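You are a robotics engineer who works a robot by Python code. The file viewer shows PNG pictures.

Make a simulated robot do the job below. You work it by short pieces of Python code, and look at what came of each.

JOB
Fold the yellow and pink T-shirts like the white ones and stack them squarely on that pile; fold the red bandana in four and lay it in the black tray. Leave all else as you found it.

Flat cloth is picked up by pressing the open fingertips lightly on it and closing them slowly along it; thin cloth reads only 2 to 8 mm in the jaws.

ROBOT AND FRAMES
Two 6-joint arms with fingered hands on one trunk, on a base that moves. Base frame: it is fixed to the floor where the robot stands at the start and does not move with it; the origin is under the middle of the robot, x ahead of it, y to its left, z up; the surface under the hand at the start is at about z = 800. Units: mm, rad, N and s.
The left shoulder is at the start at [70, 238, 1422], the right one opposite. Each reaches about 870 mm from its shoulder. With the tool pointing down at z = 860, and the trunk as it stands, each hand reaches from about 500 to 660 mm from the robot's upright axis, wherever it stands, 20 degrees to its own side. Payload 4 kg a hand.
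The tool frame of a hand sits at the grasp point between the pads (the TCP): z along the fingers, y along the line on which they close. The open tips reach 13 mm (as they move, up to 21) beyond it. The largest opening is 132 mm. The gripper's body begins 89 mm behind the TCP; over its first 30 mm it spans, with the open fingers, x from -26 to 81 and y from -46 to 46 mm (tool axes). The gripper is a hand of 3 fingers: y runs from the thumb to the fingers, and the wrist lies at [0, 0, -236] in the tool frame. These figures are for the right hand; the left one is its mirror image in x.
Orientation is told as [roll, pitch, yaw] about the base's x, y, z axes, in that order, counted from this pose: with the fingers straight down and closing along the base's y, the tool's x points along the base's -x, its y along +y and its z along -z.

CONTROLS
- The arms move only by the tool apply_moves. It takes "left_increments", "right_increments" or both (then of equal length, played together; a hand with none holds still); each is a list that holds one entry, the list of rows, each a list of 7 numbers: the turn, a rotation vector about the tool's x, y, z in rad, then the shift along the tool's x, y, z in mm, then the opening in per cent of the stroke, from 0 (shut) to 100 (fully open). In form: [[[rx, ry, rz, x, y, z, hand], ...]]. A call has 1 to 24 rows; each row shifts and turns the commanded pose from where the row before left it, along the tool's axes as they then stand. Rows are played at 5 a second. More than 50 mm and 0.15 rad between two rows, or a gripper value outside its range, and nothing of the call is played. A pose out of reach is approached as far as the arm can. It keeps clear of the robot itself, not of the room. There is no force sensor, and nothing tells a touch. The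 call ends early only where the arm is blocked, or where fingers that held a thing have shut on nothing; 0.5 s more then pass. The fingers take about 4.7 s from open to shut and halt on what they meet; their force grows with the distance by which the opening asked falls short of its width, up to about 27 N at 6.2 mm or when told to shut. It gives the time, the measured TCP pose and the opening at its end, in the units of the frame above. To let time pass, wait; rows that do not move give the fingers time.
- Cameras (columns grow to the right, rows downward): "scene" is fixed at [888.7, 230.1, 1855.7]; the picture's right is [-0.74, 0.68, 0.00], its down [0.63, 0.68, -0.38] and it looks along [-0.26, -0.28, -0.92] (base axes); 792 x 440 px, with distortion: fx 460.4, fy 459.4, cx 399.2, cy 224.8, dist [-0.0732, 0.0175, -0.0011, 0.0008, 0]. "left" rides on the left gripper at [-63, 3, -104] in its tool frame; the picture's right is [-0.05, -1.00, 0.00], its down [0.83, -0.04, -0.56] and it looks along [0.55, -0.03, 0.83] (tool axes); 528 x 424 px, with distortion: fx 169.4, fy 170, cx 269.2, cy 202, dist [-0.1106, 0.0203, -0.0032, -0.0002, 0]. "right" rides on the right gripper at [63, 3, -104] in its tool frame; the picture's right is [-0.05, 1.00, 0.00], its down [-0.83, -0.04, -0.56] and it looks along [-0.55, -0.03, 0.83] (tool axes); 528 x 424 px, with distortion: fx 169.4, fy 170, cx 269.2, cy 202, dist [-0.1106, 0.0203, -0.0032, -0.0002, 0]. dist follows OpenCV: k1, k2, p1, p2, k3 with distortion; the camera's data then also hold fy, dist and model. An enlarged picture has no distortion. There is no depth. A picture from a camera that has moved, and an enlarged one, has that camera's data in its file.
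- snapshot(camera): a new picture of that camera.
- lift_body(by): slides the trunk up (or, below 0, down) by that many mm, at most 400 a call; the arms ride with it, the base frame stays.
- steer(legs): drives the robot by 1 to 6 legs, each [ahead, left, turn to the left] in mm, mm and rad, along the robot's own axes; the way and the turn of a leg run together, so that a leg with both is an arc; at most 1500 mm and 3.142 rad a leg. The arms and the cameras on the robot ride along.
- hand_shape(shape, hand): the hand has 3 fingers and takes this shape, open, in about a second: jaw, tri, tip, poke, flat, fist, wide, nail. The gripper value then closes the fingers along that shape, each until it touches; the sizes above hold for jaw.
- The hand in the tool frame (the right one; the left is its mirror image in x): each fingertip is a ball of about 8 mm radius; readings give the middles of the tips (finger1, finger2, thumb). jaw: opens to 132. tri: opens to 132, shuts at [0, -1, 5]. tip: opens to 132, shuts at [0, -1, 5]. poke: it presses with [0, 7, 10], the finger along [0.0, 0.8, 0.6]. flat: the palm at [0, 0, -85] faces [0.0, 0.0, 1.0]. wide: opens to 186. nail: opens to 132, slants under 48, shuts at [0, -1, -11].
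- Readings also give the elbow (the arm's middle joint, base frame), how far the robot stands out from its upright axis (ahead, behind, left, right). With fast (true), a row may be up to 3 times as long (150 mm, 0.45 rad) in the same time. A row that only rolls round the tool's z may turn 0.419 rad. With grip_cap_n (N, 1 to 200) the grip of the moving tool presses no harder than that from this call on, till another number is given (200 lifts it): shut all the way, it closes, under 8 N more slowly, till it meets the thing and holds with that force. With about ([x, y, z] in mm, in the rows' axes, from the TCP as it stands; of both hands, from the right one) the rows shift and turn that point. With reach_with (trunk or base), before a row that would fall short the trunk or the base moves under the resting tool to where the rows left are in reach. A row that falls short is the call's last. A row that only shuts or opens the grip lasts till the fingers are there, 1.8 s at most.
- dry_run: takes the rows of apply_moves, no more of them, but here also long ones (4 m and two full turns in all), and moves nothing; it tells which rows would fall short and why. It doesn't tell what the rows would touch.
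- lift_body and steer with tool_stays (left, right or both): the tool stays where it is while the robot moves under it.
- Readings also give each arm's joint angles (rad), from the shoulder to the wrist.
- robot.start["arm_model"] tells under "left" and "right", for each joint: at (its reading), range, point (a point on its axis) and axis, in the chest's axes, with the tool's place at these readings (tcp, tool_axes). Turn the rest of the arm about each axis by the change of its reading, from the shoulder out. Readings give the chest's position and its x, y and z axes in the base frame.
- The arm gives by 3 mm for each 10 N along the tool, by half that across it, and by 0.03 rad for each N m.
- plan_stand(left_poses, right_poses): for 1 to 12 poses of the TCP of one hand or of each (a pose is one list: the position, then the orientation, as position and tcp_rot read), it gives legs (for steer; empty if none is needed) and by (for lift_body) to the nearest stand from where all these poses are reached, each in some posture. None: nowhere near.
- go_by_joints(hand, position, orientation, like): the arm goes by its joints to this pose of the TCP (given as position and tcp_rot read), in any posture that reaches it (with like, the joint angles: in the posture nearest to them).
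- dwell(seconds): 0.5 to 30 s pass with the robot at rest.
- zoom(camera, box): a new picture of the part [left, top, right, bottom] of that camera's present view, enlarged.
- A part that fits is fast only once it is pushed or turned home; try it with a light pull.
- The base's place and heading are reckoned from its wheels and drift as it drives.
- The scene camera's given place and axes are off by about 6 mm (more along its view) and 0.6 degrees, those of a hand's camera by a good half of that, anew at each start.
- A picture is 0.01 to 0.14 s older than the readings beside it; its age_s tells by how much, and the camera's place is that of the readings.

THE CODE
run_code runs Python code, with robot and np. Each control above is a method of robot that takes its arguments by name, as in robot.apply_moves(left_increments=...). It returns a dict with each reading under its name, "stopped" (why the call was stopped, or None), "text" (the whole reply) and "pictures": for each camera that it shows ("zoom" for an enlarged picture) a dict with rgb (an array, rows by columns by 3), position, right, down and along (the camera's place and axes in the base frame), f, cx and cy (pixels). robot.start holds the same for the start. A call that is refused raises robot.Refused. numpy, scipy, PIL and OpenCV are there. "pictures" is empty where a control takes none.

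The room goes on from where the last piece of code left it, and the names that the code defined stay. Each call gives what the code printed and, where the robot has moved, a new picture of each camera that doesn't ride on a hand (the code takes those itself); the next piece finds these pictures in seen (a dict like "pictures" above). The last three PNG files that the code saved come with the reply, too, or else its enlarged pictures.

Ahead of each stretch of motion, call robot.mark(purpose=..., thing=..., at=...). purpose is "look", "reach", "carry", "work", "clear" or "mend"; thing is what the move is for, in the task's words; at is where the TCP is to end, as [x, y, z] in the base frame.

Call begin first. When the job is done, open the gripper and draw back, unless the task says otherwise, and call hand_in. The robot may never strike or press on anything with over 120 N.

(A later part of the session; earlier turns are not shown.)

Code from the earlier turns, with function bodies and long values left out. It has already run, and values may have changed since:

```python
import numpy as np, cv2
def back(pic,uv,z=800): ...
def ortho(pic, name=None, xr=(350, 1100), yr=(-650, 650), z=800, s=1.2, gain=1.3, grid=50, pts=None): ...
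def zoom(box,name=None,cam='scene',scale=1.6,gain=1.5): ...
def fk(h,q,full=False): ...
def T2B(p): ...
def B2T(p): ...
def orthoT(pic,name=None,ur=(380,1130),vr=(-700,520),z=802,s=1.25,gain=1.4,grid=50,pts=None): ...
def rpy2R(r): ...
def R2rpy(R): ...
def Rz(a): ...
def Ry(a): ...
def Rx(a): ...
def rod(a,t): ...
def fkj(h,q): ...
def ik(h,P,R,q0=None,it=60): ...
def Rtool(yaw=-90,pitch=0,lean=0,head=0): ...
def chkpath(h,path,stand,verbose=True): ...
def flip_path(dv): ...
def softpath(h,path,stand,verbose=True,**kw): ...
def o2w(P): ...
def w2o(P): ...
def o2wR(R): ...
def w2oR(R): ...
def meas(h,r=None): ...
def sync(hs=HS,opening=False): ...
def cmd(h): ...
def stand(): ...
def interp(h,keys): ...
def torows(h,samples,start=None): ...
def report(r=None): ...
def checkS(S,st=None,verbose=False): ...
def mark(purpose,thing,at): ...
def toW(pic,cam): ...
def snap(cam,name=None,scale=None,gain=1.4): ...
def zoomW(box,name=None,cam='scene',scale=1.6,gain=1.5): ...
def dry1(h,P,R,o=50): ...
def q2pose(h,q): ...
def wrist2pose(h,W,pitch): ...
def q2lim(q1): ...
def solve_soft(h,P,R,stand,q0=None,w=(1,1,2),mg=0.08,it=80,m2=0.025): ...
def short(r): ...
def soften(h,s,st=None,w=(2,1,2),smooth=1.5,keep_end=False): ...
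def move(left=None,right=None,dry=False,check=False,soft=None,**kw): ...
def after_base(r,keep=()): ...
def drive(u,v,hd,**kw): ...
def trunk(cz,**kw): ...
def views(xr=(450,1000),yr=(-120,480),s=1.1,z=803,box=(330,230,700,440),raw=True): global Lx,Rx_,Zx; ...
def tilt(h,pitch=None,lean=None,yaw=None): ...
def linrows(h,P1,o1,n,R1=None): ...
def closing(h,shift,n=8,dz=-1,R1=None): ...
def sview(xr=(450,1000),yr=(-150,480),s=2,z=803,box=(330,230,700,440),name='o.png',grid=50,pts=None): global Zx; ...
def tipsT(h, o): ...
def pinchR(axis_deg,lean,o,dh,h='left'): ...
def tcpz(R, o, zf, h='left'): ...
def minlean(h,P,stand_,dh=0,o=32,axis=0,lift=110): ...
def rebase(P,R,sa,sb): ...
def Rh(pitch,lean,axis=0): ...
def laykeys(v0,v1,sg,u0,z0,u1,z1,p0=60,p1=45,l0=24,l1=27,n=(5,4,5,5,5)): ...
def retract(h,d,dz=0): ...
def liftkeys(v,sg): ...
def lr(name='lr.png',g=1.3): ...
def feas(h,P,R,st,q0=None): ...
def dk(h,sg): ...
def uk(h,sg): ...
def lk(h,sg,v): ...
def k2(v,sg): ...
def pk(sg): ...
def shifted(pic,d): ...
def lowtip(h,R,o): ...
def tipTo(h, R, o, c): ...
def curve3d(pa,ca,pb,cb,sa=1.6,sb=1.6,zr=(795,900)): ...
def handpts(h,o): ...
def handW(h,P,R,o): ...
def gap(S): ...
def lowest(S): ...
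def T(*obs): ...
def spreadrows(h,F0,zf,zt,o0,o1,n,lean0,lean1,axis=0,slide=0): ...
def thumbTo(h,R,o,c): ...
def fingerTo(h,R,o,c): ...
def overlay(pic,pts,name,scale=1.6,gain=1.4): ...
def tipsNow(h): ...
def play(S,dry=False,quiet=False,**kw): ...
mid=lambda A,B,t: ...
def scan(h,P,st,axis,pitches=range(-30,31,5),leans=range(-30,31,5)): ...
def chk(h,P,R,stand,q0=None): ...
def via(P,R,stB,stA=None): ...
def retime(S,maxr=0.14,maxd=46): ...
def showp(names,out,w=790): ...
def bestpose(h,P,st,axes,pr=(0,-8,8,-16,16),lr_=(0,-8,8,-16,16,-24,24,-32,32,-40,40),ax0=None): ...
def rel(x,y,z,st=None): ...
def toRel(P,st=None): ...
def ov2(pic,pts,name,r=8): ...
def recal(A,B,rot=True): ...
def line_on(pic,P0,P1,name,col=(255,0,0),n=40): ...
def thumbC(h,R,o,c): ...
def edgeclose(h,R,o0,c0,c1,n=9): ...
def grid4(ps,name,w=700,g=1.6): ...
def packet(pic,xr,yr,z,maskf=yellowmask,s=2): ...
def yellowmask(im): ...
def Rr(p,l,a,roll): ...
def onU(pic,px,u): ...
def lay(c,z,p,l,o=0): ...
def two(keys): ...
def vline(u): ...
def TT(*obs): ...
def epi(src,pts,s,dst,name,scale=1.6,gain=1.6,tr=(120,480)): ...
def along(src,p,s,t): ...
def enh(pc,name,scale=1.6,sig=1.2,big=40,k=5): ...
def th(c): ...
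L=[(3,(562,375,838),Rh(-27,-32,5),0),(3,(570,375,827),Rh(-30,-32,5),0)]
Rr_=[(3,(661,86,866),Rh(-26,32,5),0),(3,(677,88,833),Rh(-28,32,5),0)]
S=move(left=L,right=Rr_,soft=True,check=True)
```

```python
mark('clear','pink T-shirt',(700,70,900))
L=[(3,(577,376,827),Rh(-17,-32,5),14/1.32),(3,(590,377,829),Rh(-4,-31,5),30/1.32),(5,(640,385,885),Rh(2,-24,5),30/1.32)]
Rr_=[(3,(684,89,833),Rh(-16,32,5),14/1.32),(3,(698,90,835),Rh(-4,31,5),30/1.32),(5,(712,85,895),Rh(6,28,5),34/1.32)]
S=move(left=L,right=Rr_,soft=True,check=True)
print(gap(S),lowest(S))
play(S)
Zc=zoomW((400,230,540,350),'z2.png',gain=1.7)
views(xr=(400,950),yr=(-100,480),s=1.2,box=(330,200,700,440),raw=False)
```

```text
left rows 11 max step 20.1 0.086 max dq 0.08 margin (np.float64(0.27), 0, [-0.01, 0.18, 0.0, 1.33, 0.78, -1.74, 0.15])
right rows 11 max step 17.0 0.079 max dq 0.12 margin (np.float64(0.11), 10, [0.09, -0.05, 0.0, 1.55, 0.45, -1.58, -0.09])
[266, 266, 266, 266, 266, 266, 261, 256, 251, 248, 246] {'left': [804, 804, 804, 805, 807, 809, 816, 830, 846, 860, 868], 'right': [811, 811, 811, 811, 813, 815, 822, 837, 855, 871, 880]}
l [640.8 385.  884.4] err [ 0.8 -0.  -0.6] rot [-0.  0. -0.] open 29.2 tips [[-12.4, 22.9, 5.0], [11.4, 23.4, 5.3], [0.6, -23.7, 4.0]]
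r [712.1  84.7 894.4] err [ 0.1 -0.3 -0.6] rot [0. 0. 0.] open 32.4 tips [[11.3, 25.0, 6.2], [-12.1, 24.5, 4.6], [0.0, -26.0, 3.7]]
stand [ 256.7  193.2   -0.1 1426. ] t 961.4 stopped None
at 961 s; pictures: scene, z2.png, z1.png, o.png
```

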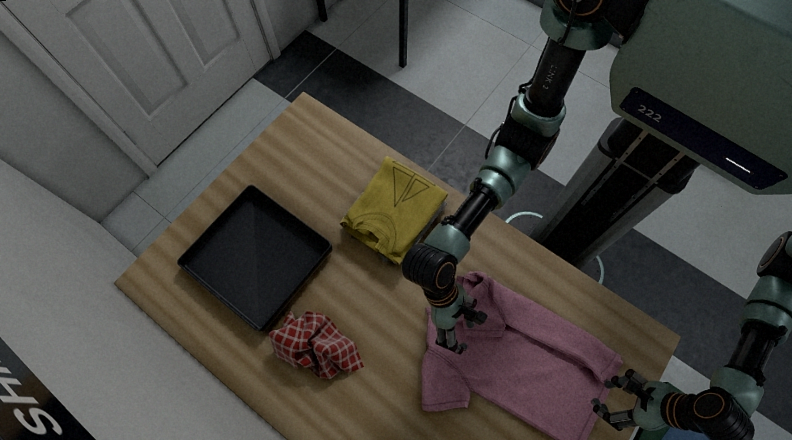

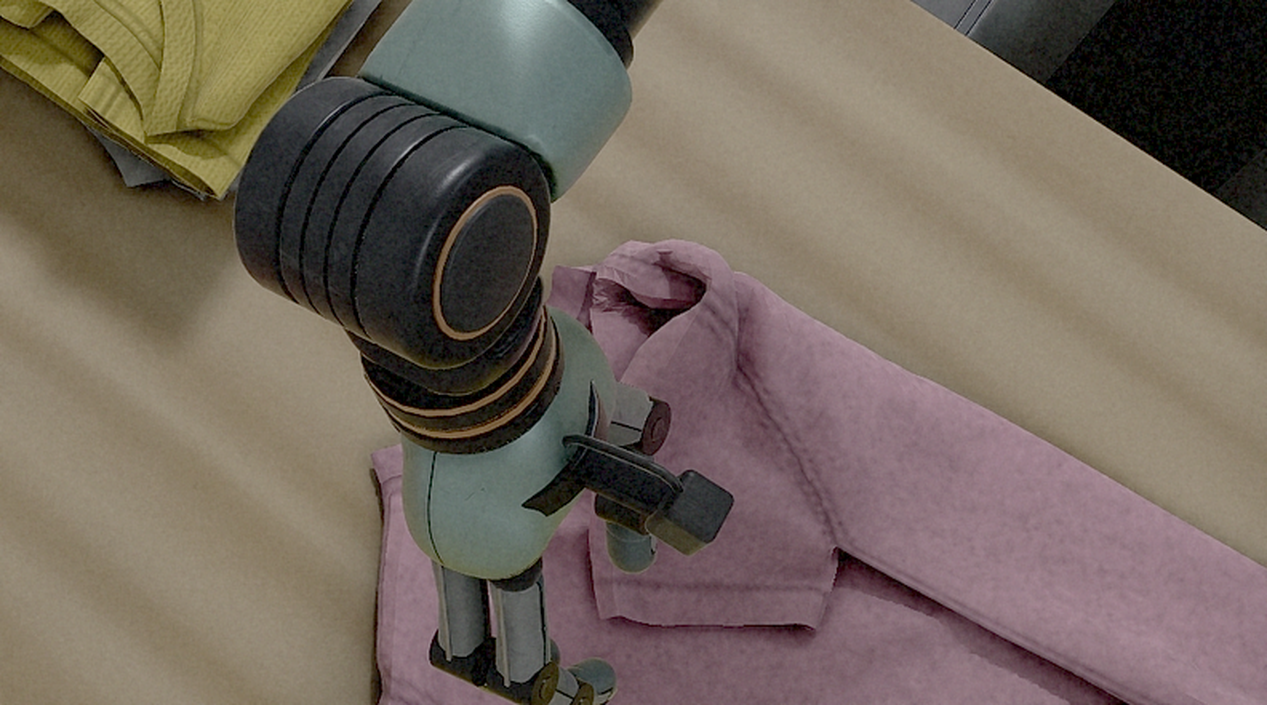

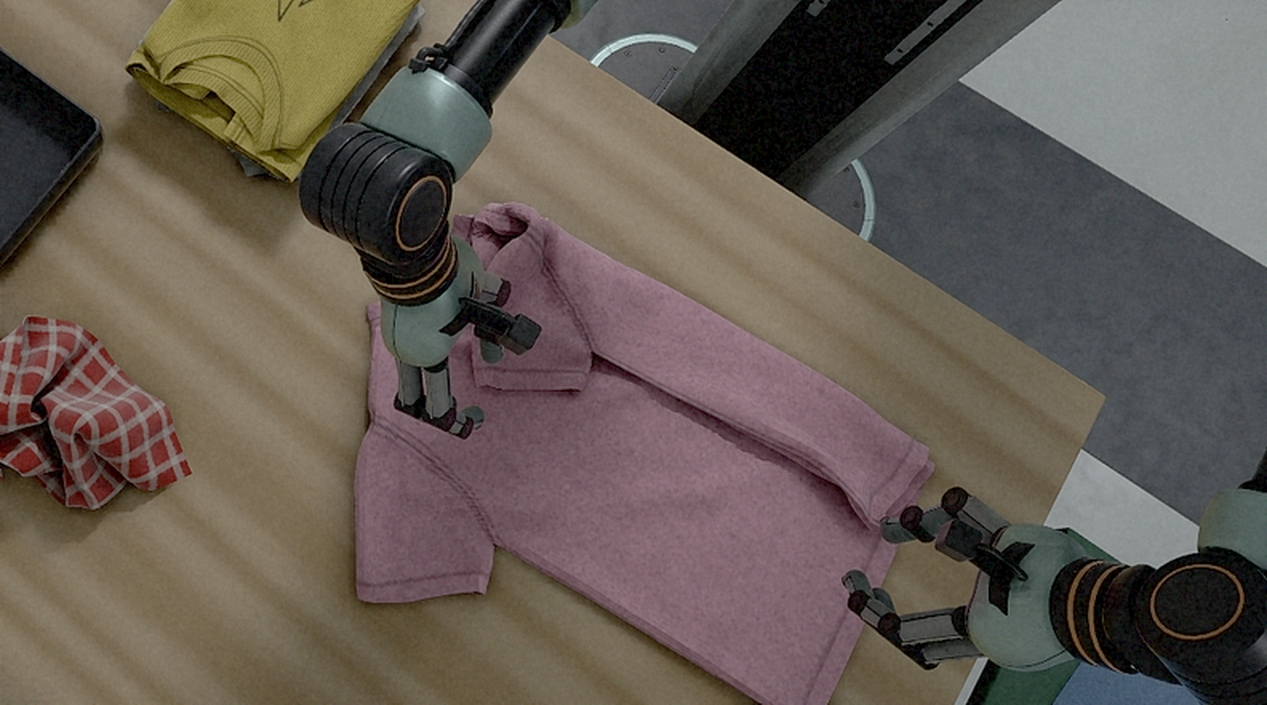

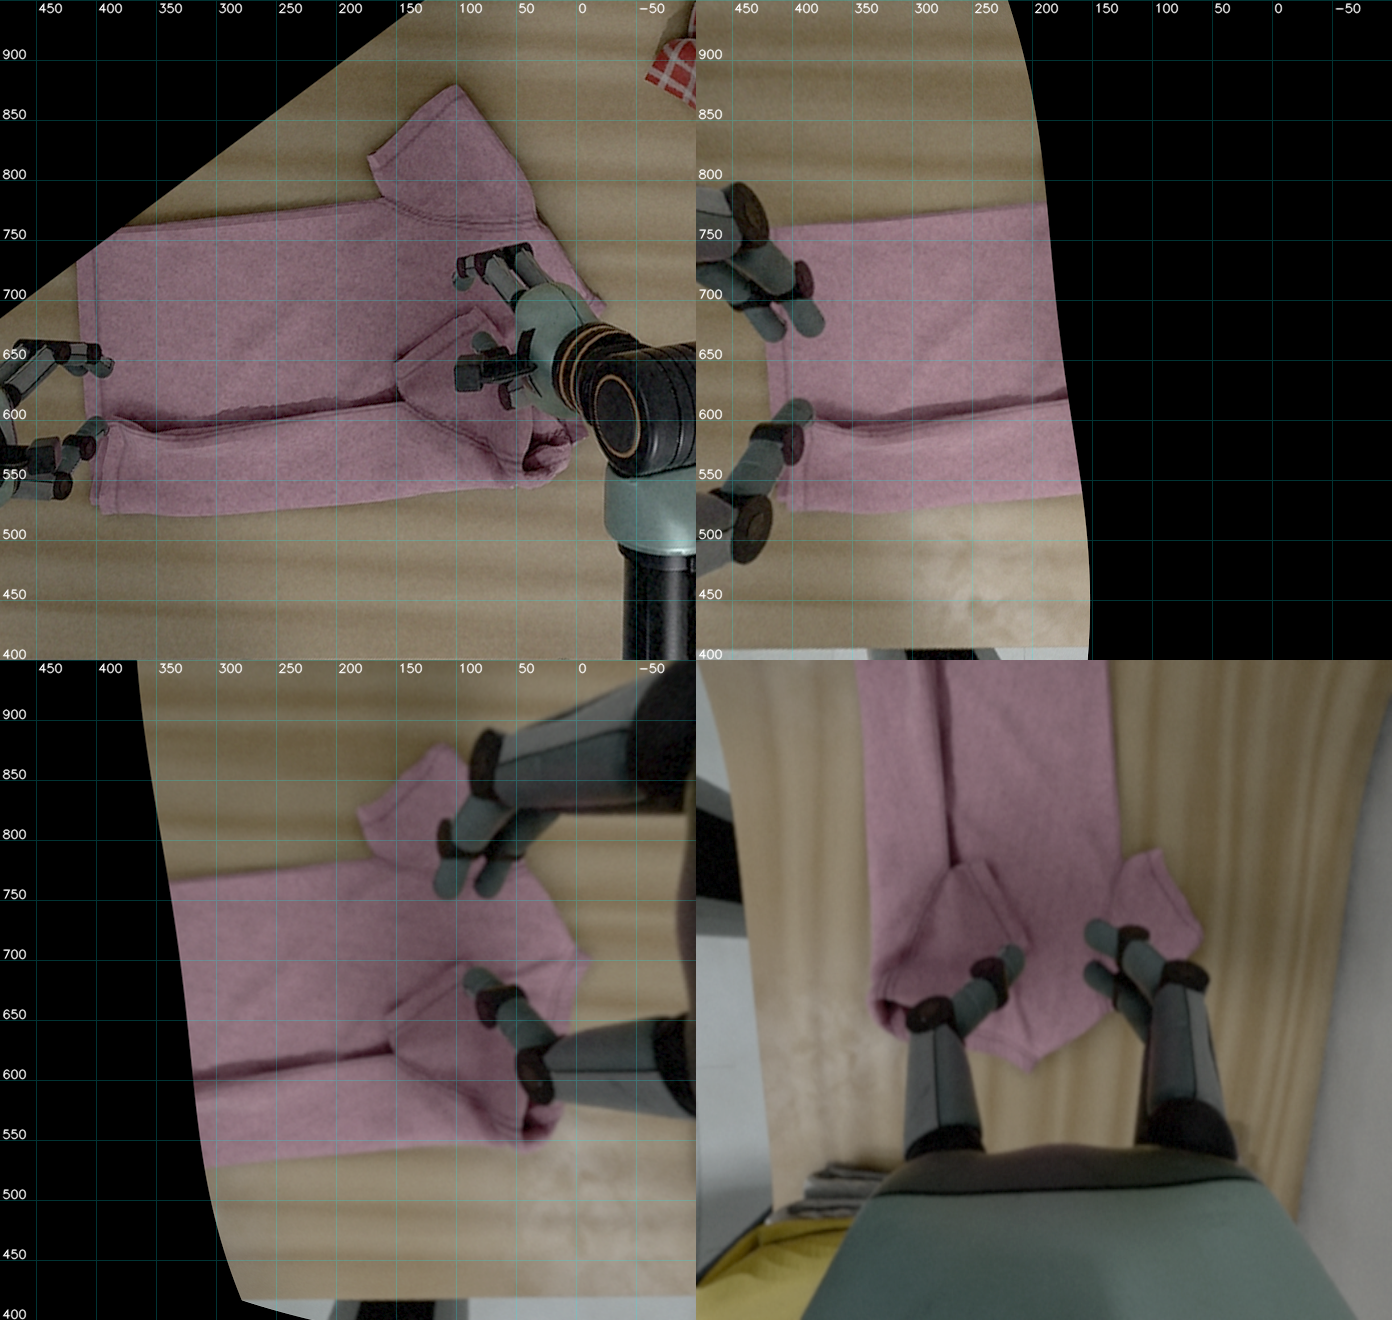

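```python
Zc=zoomW((440,255,510,310),'z2.png',gain=1.7)
ZR=zoomW((110,170,270,280),'z1.png',cam='right',gain=1.7)
ZL=zoomW((250,0,400,110),'z3.png',cam='left',gain=1.7)
```

```text
at 961 s; pictures: z2.png, z1.png, z3.png
```

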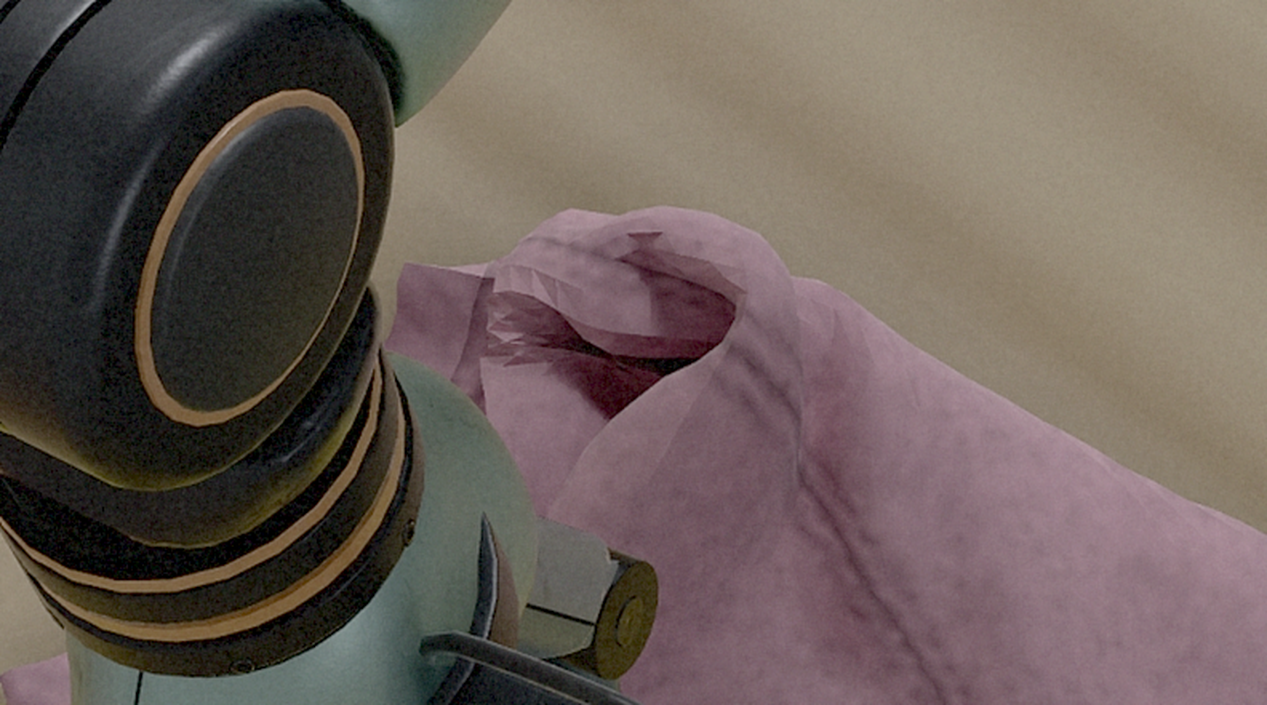

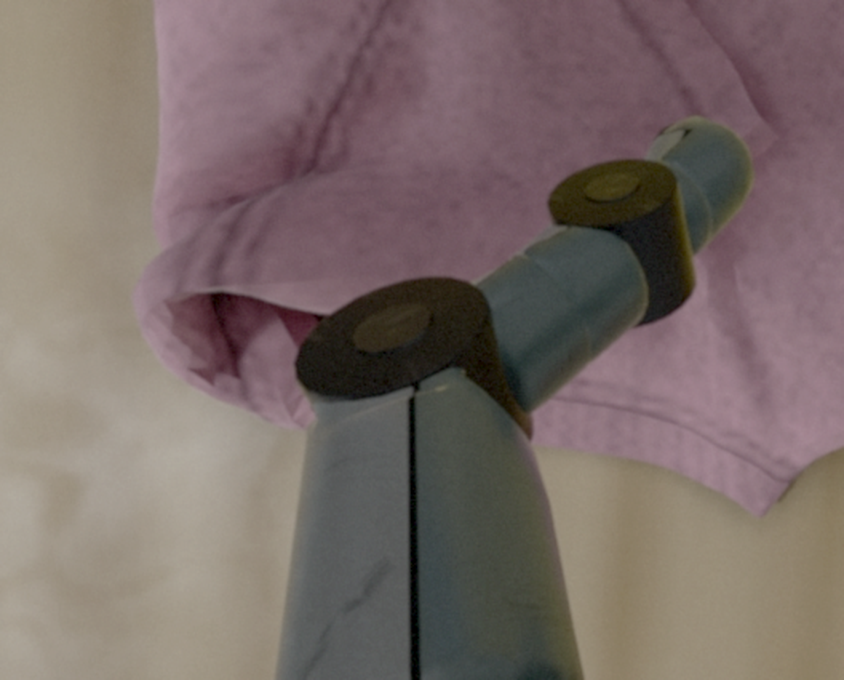

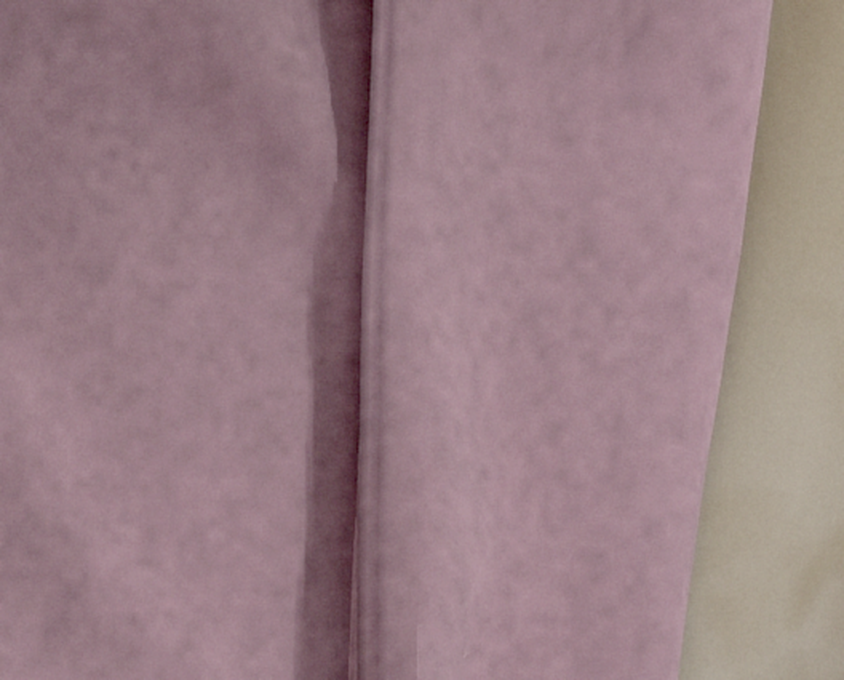

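```python
A=T((Zc,(733,345)),(ZR,(236,291)))
B=T((Zc,(745,293)),(ZR,(172,300)))
C=T((Zc,(690,208)),(ZR,(160,360)))
D=T((Zc,(630,258)),(ZR,(215,380)))
print('far collar tip by right cam',back(ZR,np.array([[763,516]])/1.6,803),'sleeve tip',back(ZR,np.array([[780,137]])/1.6,812))
print('near tip',back(Zc,np.array([[405,263]])/1.6,803))
for px in [(610,420),(550,510),(800,470),(480,355),(640,360)]:
    print(px,[np.round(back(Zc,np.array([px])/1.6,z)[0]) for z in (810,830)])
o=ortho(Zc,'o.png',xr=(520,680),yr=(-40,140),z=825,s=6,gain=1.6)
```

```text
[565.  47. 806.] [[-3.5, -0.2], [-1.9, -2.2]]
[558.  45. 815.] [[2.4, 0.2], [1.0, 1.4]]
[546.  27. 805.] [[1.1, -0.0], [0.4, 0.4]]
[563.  24. 810.] [[1.2, -0.1], [0.6, 0.5]]
far collar tip by right cam [[701.86 -14.63 803.  ]] sleeve tip [[702.73  91.25 812.  ]]
near tip [[586.92  -9.86 803.  ]]
(610, 420) [array([591.,  38., 810.]), array([597.,  38., 830.])]
(550, 510) [array([612.,  38., 810.]), array([618.,  39., 830.])]
(800, 470) [array([578.,  71., 810.]), array([585.,  70., 830.])]
(480, 355) [array([595.,  12., 810.]), array([602.,  13., 830.])]
(640, 360) [array([578.,  36., 810.]), array([585.,  36., 830.])]
at 961 s; pictures: o.png
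```

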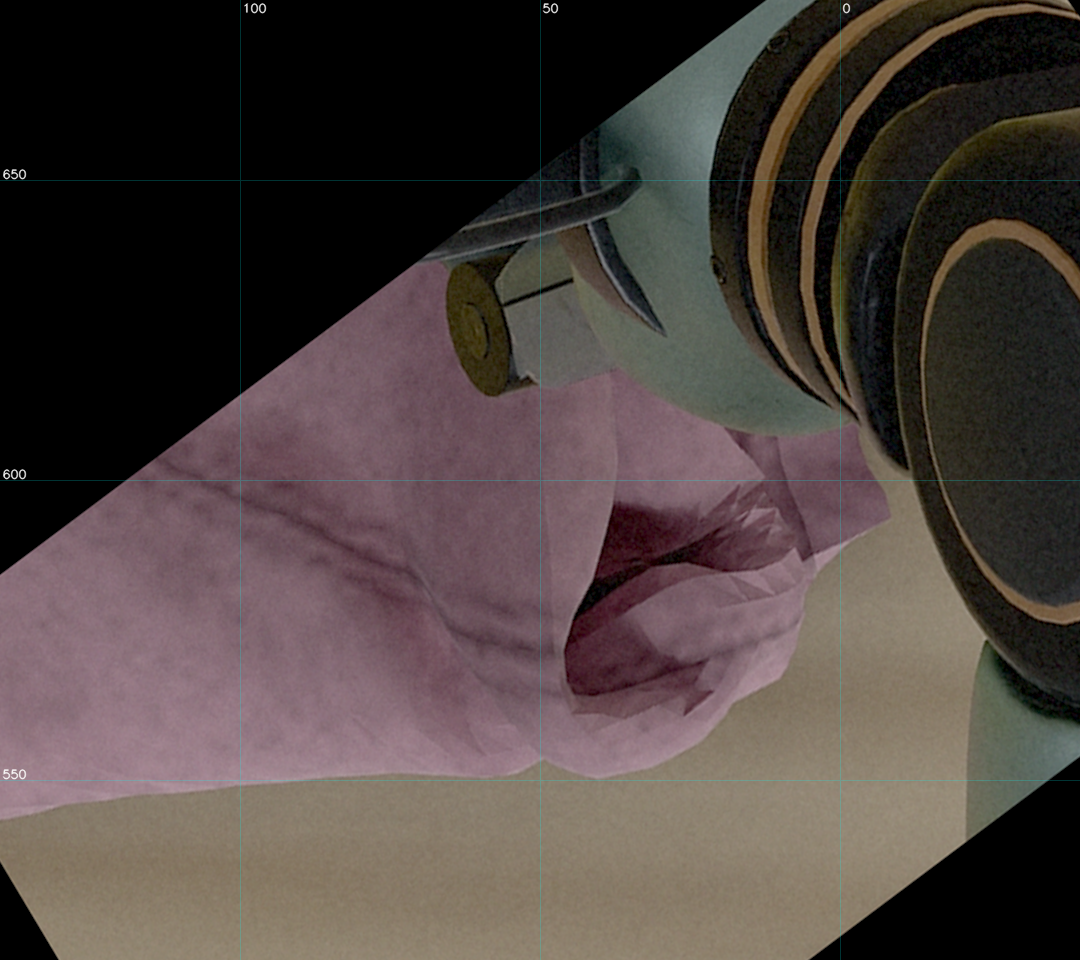

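```python
Z1=zoomW((420,300,500,370),None); overlay(Z1,list(tipsNow('right')),'z1.png')
Z2=zoomW((570,350,650,420),None); overlay(Z2,list(tipsNow('left')),'z2.png')
print(tipsNow('right'),tipsNow('left'))
```

```text
[[735.73  99.74 896.89]
 [738.15  78.49 887.25]
 [686.53  84.16 888.43]] [[664.74 373.61 885.7 ]
 [663.74 395.2  875.72]
 [617.44 381.86 879.68]]
at 961 s; pictures: z1.png, z2.png
```

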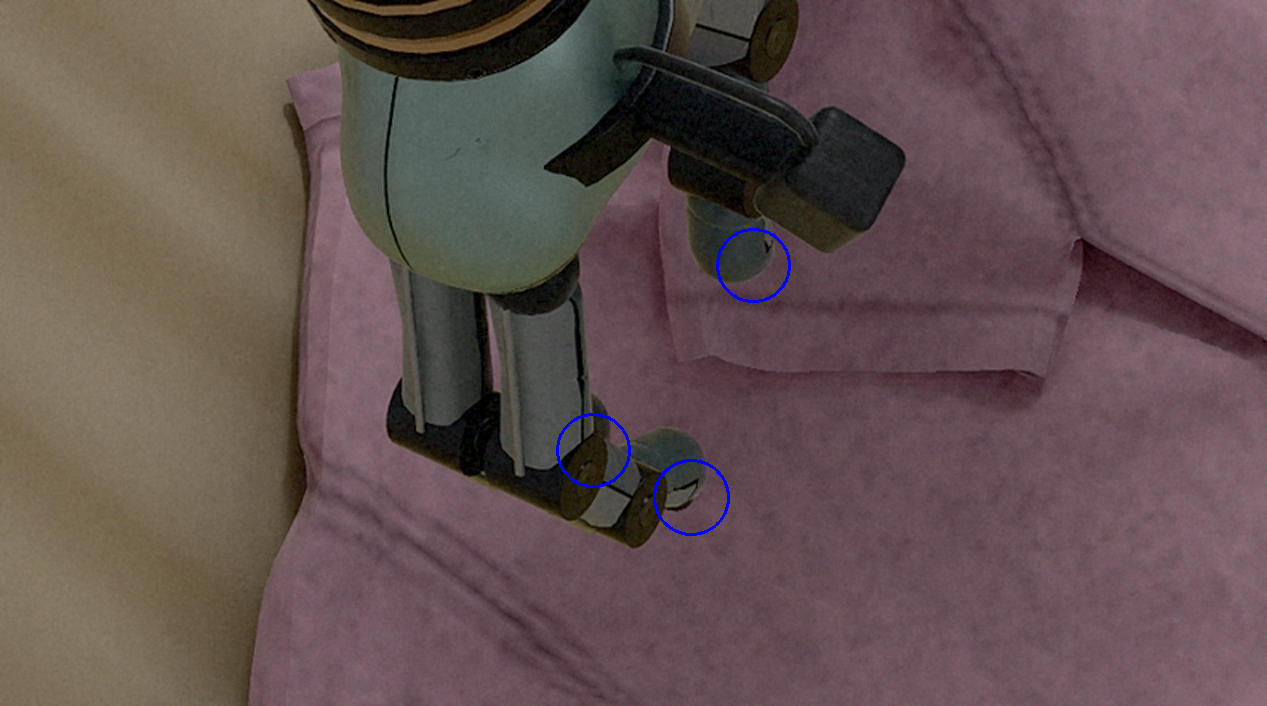

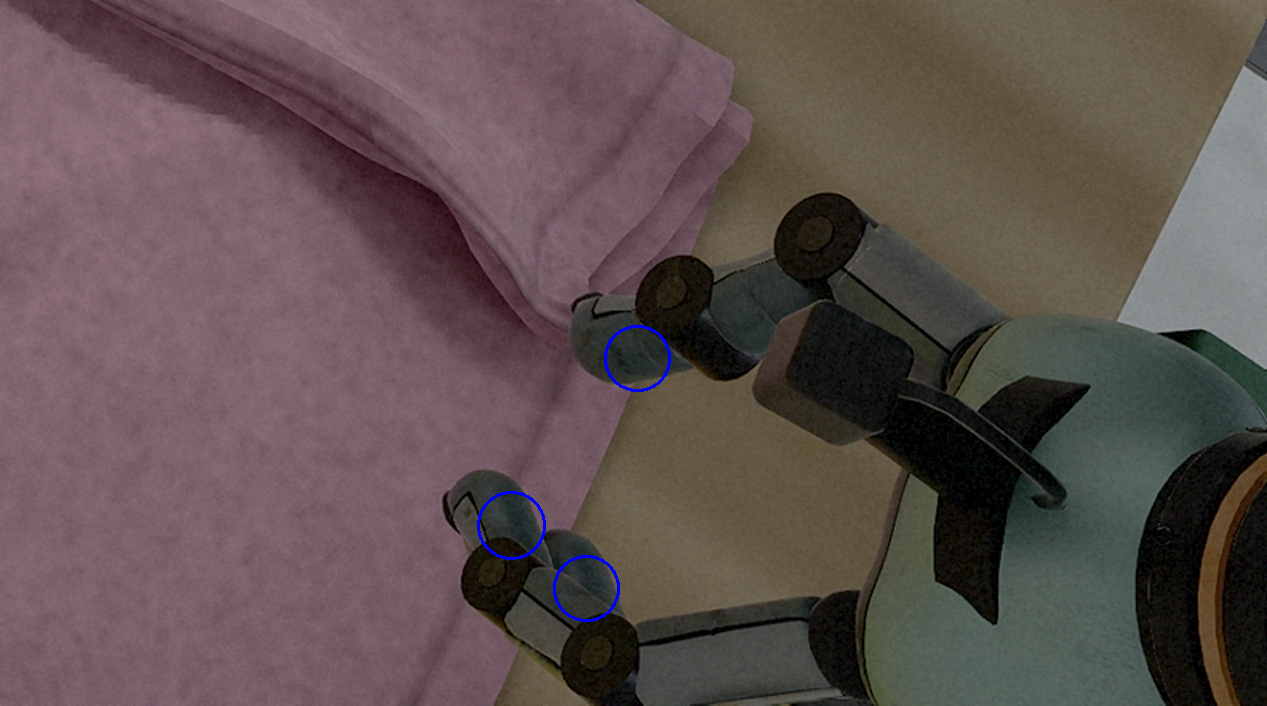

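```python
tr,tl=tipsNow('right'),tipsNow('left')
A=[tr[2],tr[0],tl[2],tl[0]]
B=[back(Z1,np.array([[731,243]])/1.6,tr[2][2])[0],back(Z1,np.array([[668,469]])/1.6,tr[0][2])[0],back(Z2,np.array([[611,341]])/1.6,tl[2][2])[0],back(Z2,np.array([[485,506]])/1.6,tl[0][2])[0]]
print(np.round(np.array(B)-np.array(A),1))
recal(A,B,rot=False)
print(cmd('right')[0],meas('right')[0],stand())
ZR=zoomW((110,170,270,280),None,cam='right',gain=1.7)
A_=T((Zc,(733,345)),(ZR,(236,291)))
B_=T((Zc,(745,293)),(ZR,(172,300)))
C_=T((Zc,(690,208)),(ZR,(160,360)))
D_=T((Zc,(630,258)),(ZR,(215,380)))
print('far collar tip by right cam',back(ZR,np.array([[763,516]])/1.6,803),'sleeve tip',back(ZR,np.array([[780,137]])/1.6,812))
```

```text
[[-1.2 -6.5  0. ]
 [-1.9 -7.   0. ]
 [ 0.1 -6.2  0. ]
 [-0.1 -6.   0. ]]
recal 0.0 [-0.8 -6.4] res [[0.4, 0.1], [1.1, 0.6], [-0.9, -0.2], [-0.6, -0.4]]
[711.21  78.6  895.  ] [711.32  78.29 894.4 ] (np.float64(255.8658692411786), np.float64(186.8113397112018), np.float64(-0.08985002421771107), 1426.0)
[570.  45. 818.] [[-12.1, -0.5], [-6.4, -7.5]]
[562.  43. 825.] [[-6.6, -0.7], [-3.4, -4.5]]
[551.  26. 815.] [[-7.1, 0.0], [-4.1, -4.2]]
[568.  23. 821.] [[-6.2, 0.6], [-4.1, -3.4]]
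far collar tip by right cam [[701.07 -21.03 803.  ]] sleeve tip [[701.94  84.84 812.  ]]
at 961 s; pictures: 1842_zoom.png
```

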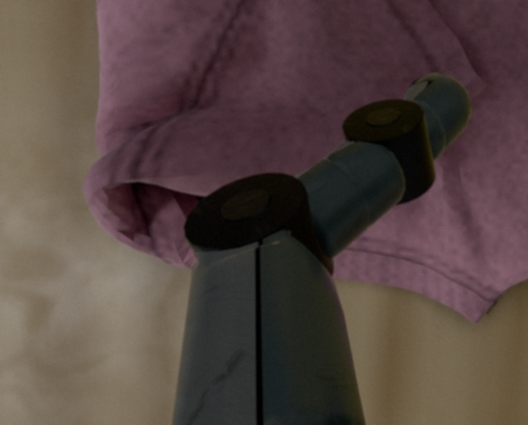

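```python
R1,p1=pinchR(3,20,28,2.5,'right'); print(p1)
P1=thumbTo('right',R1,28,(556,2,801)); print(P1, P1+tipsT('right',28)@R1.T)
print(feas('right',P1,R1,stand()), feas('right',P1+[0,-25,20],R1,stand()))
RL,pl=pinchR(5,-18,26,-0.7,'left'); print(pl)
mark('reach','pink T-shirt',P1+[0,0,22])
S=move(right=[(6,(620,25,872),Rh(4,23,4),28/1.32),(4,P1+[0,0,26],R1,28/1.32)],left=[(10,(742,388,862),RL,26/1.32)],soft=True,check=True)
print(gap(S),lowest(S))
play(S)
Rx_=snap('right');Lx=snap('left');lr()
Zc=zoomW((440,245,520,310),None); overlay(Zc,list(P1+tipsT('right',28)@R1.T),'z2.png')
ZR=zoomW((170,120,370,280),None,cam='right'); overlay(ZR,list(P1+tipsT('right',28)@R1.T),'z1.png')
```

```text
10.168964244523035
[577.78   1.91 816.34] [[599.04  16.06 819.58]
 [601.67  -6.38 811.5 ]
 [556.     2.   809.  ]]
True True
5.897067559723918
left rows 10 max step 13.9 0.016 max dq 0.05 margin (np.float64(0.25), 8, [0.12, 0.09, 0.0, 1.46, 0.41, -1.46, 0.05])
right rows 10 max step 21.8 0.038 max dq 0.07 margin (np.float64(0.12), 0, [0.06, -0.04, 0.0, 1.58, 0.44, -1.59, -0.09])
[247, 251, 257, 267, 278, 291, 304, 319, 332, 340] {'left': [867, 865, 863, 861, 858, 855, 853, 850, 848, 847], 'right': [877, 874, 870, 866, 861, 856, 850, 840, 831, 826]}
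l [742.5 387.8 861.6] err [ 0.5 -0.2 -0.4] rot [-0.01  0.   -0.  ] open 26.2 tips [[-12.7, 21.4, 4.9], [12.5, 20.7, 5.0], [0.2, -22.0, 3.8]]
r [577.9   0.9 842.2] err [ 0.1 -1.  -0.1] rot [-0. -0.  0.] open 27.8 tips [[12.2, 22.0, 5.6], [-12.3, 22.4, 5.1], [-0.6, -23.2, 4.0]]
stand [ 255.9  186.8   -0.1 1426. ] t 963.8 stopped None
at 964 s; pictures: scene, lr.png, z2.png, z1.png
```

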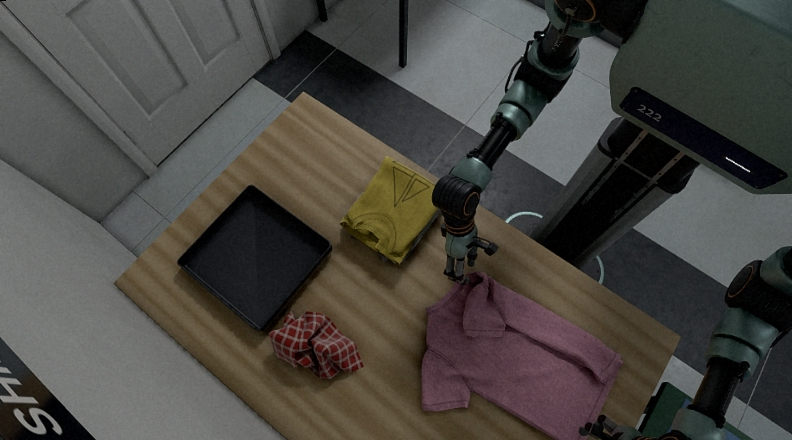

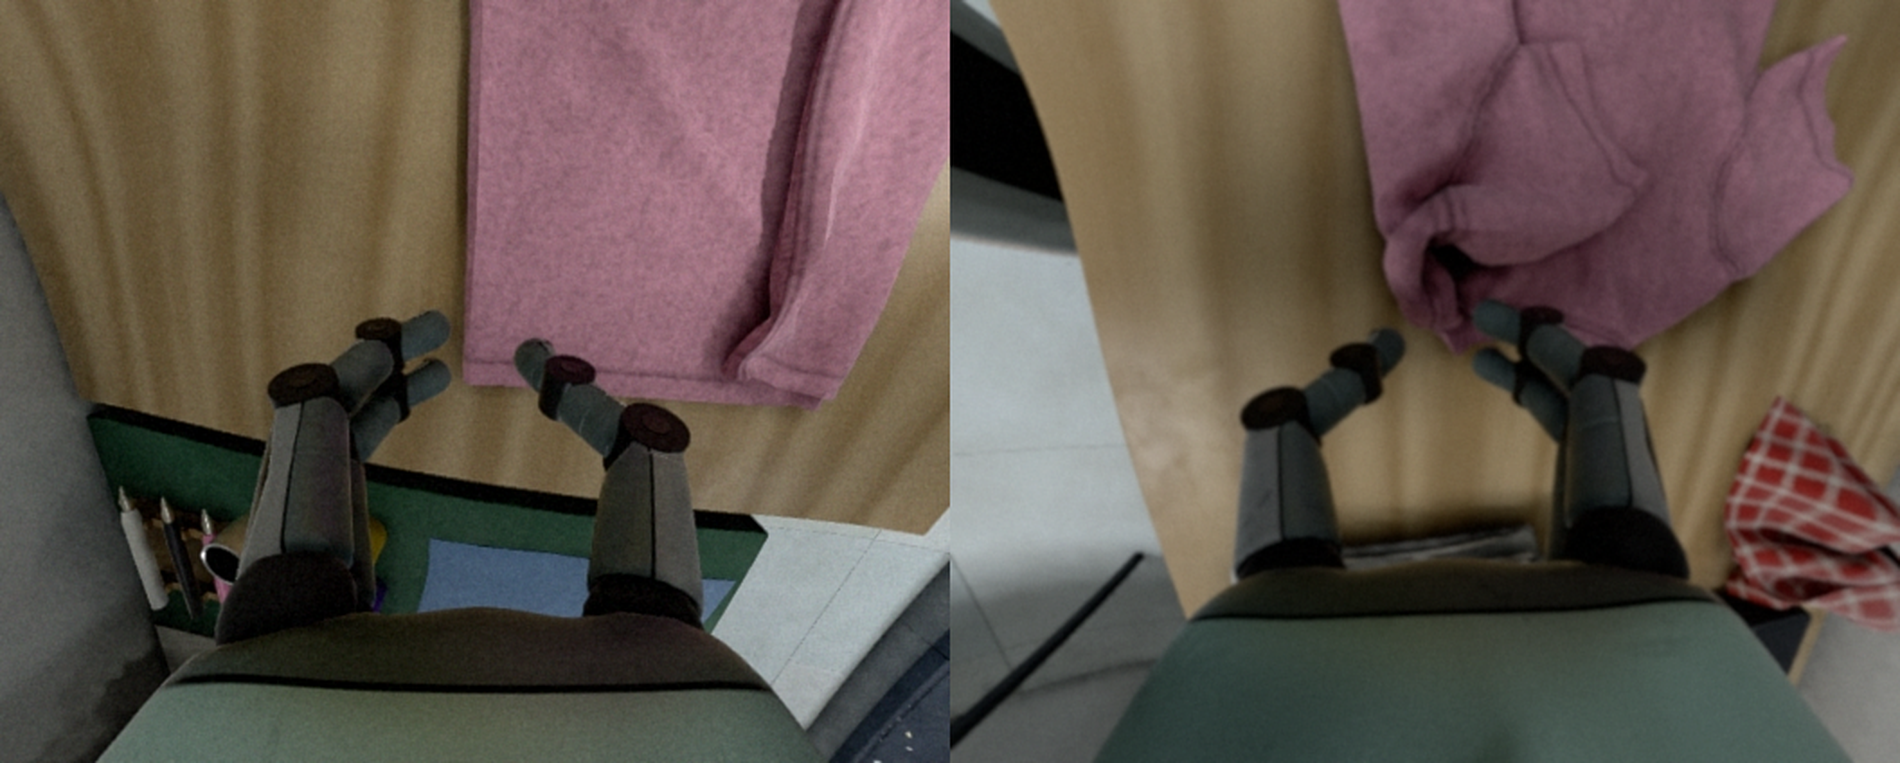

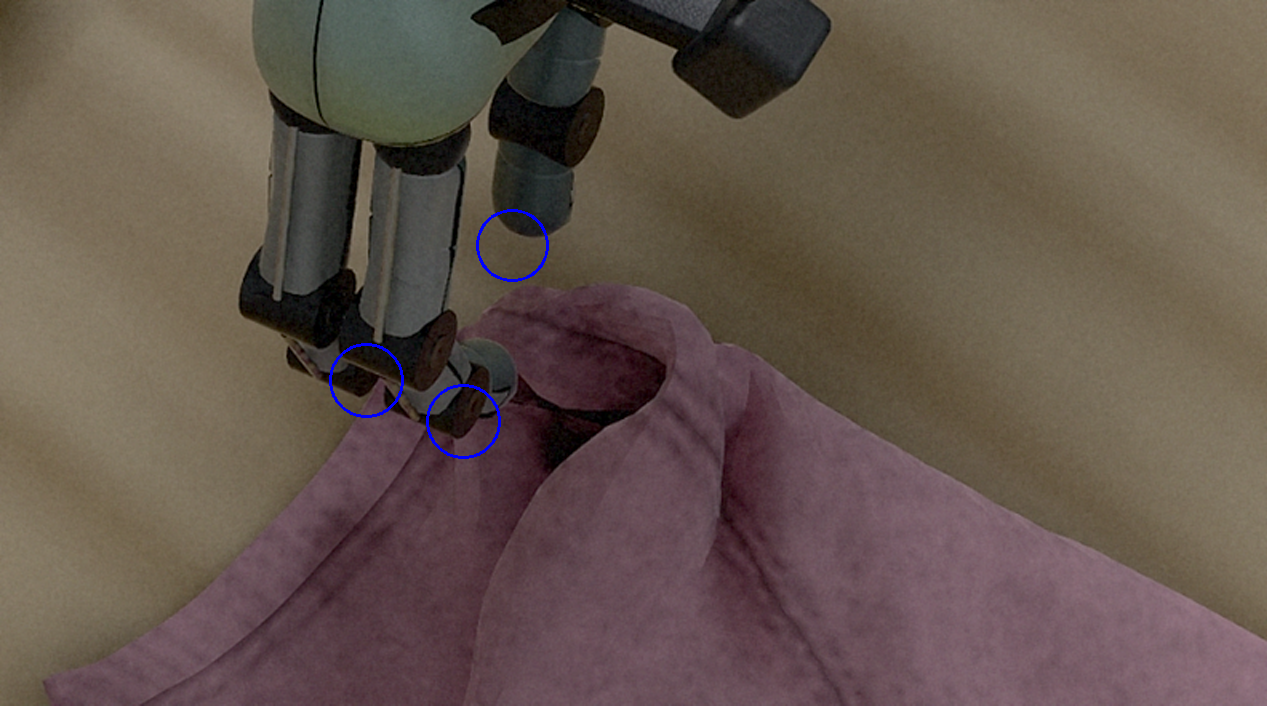

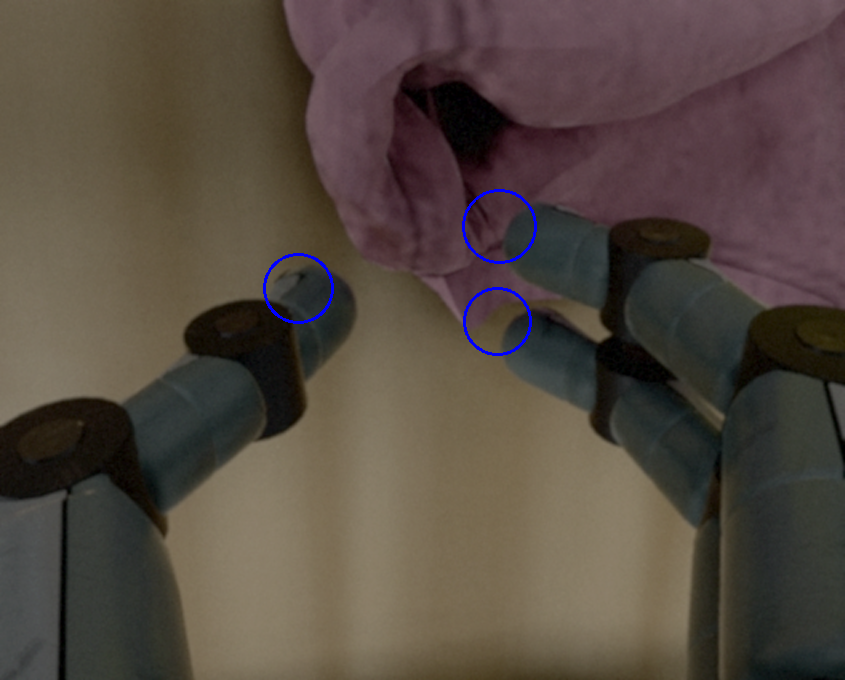

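```python
R1,p1=pinchR(3,20,30,2.5,'right')
P1=thumbTo('right',R1,30,(555,7,800.8)); print(P1, P1+tipsT('right',30)@R1.T)
mark('reach','pink T-shirt',P1)
move(right=[(4,P1,R1,30/1.32)],soft=True)
mark('work','pink T-shirt',P1+[0,-24,4])
play({'right':closing('right',(2,0),8,dz=-1.0)})
Rx_=snap('right','r.png')
```

```text
[577.82   6.96 816.14] [[600.09  21.17 819.39]
 [602.66  -1.28 811.3 ]
 [555.     7.   808.8 ]]
right rows 4 max step 8.4 0.002 max dq 0.03 margin (np.float64(0.24), 3, [-0.37, 0.08, 0.0, 1.77, 0.45, -1.27, -0.16])
l [742.1 387.2 861.8] err [ 0.1 -0.8 -0.2] rot [-0.01  0.   -0.  ] open 26.2 tips [[-12.7, 21.4, 4.9], [12.5, 20.7, 5.0], [0.2, -22.0, 3.8]]
r [577.9   6.  818.6] err [ 0.  -1.   2.5] rot [0.   0.01 0.  ] open 30.0 tips [[11.9, 23.3, 5.5], [-11.5, 22.9, 4.8], [-0.6, -23.2, 4.0]]
stand [ 255.9  186.8   -0.1 1426.1] t 965.0 stopped None
l [742.4 387.3 861.6] err [ 0.4 -0.7 -0.4] rot [-0.01  0.   -0.  ] open 26.2 tips [[-12.7, 21.4, 4.9], [12.5, 20.7, 5.0], [0.2, -22.0, 3.8]]
r [580.7   6.4 815.4] err [ 0.9 -0.5  0.3] rot [0. 0. 0.] open 3.0 tips [[11.1, 7.3, 3.9], [-11.8, 1.1, 1.1], [-0.3, -2.7, 0.9]]
stand [ 255.9  186.8   -0.1 1426. ] t 968.4 stopped None
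at 968 s; pictures: scene, r.png
```

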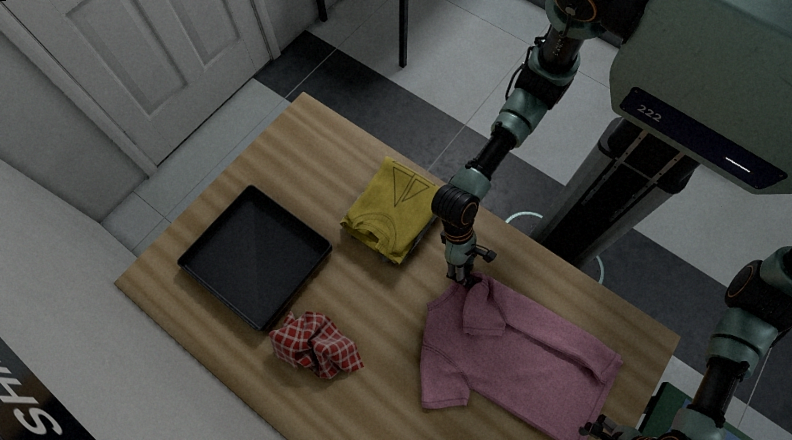

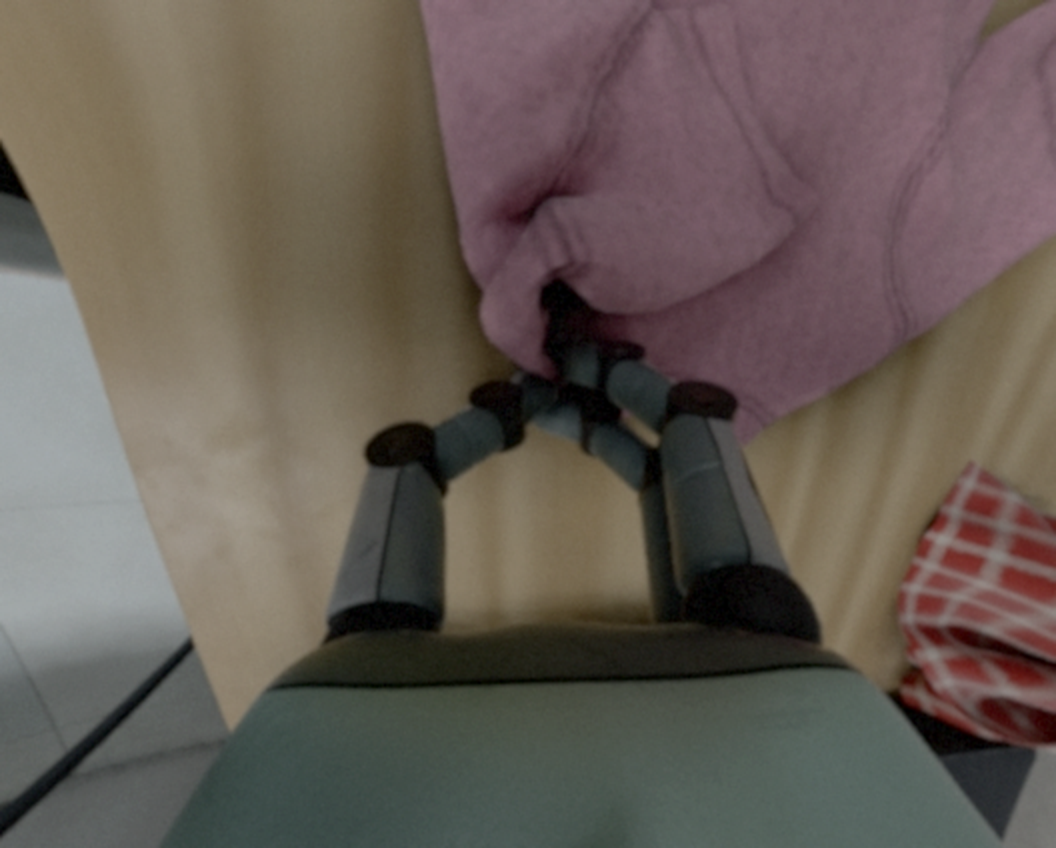

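```python
P=cmd('right')[0]
move(right=[(2,P+[0,-4,10],R1,0),(4,P+[2,-27,10],R1,0)],soft=True)
Zc=zoomW((400,230,540,350),'z2.png',gain=1.7)
Rx_=snap('right','r.png')
```

```text
right rows 6 max step 7.2 0.0 max dq 0.03 margin (np.float64(0.25), 0, [-0.36, 0.09, 0.0, 1.78, 0.46, -1.28, -0.15])
l [742.3 387.1 861.6] err [ 0.3 -0.9 -0.4] rot [-0.  0. -0.] open 26.2 tips [[-12.7, 21.4, 4.9], [12.5, 20.7, 5.0], [0.2, -22.0, 3.8]]
r [582.4 -21.3 824.9] err [ 0.6 -1.3 -0.2] rot [0.   0.01 0.  ] open 1.9 tips [[11.7, 9.4, 5.4], [-11.8, 3.1, 1.8], [-0.1, -4.1, 2.8]]
stand [ 255.9  186.8   -0.1 1426. ] t 969.9 stopped None
at 970 s; pictures: scene, z2.png, r.png
```

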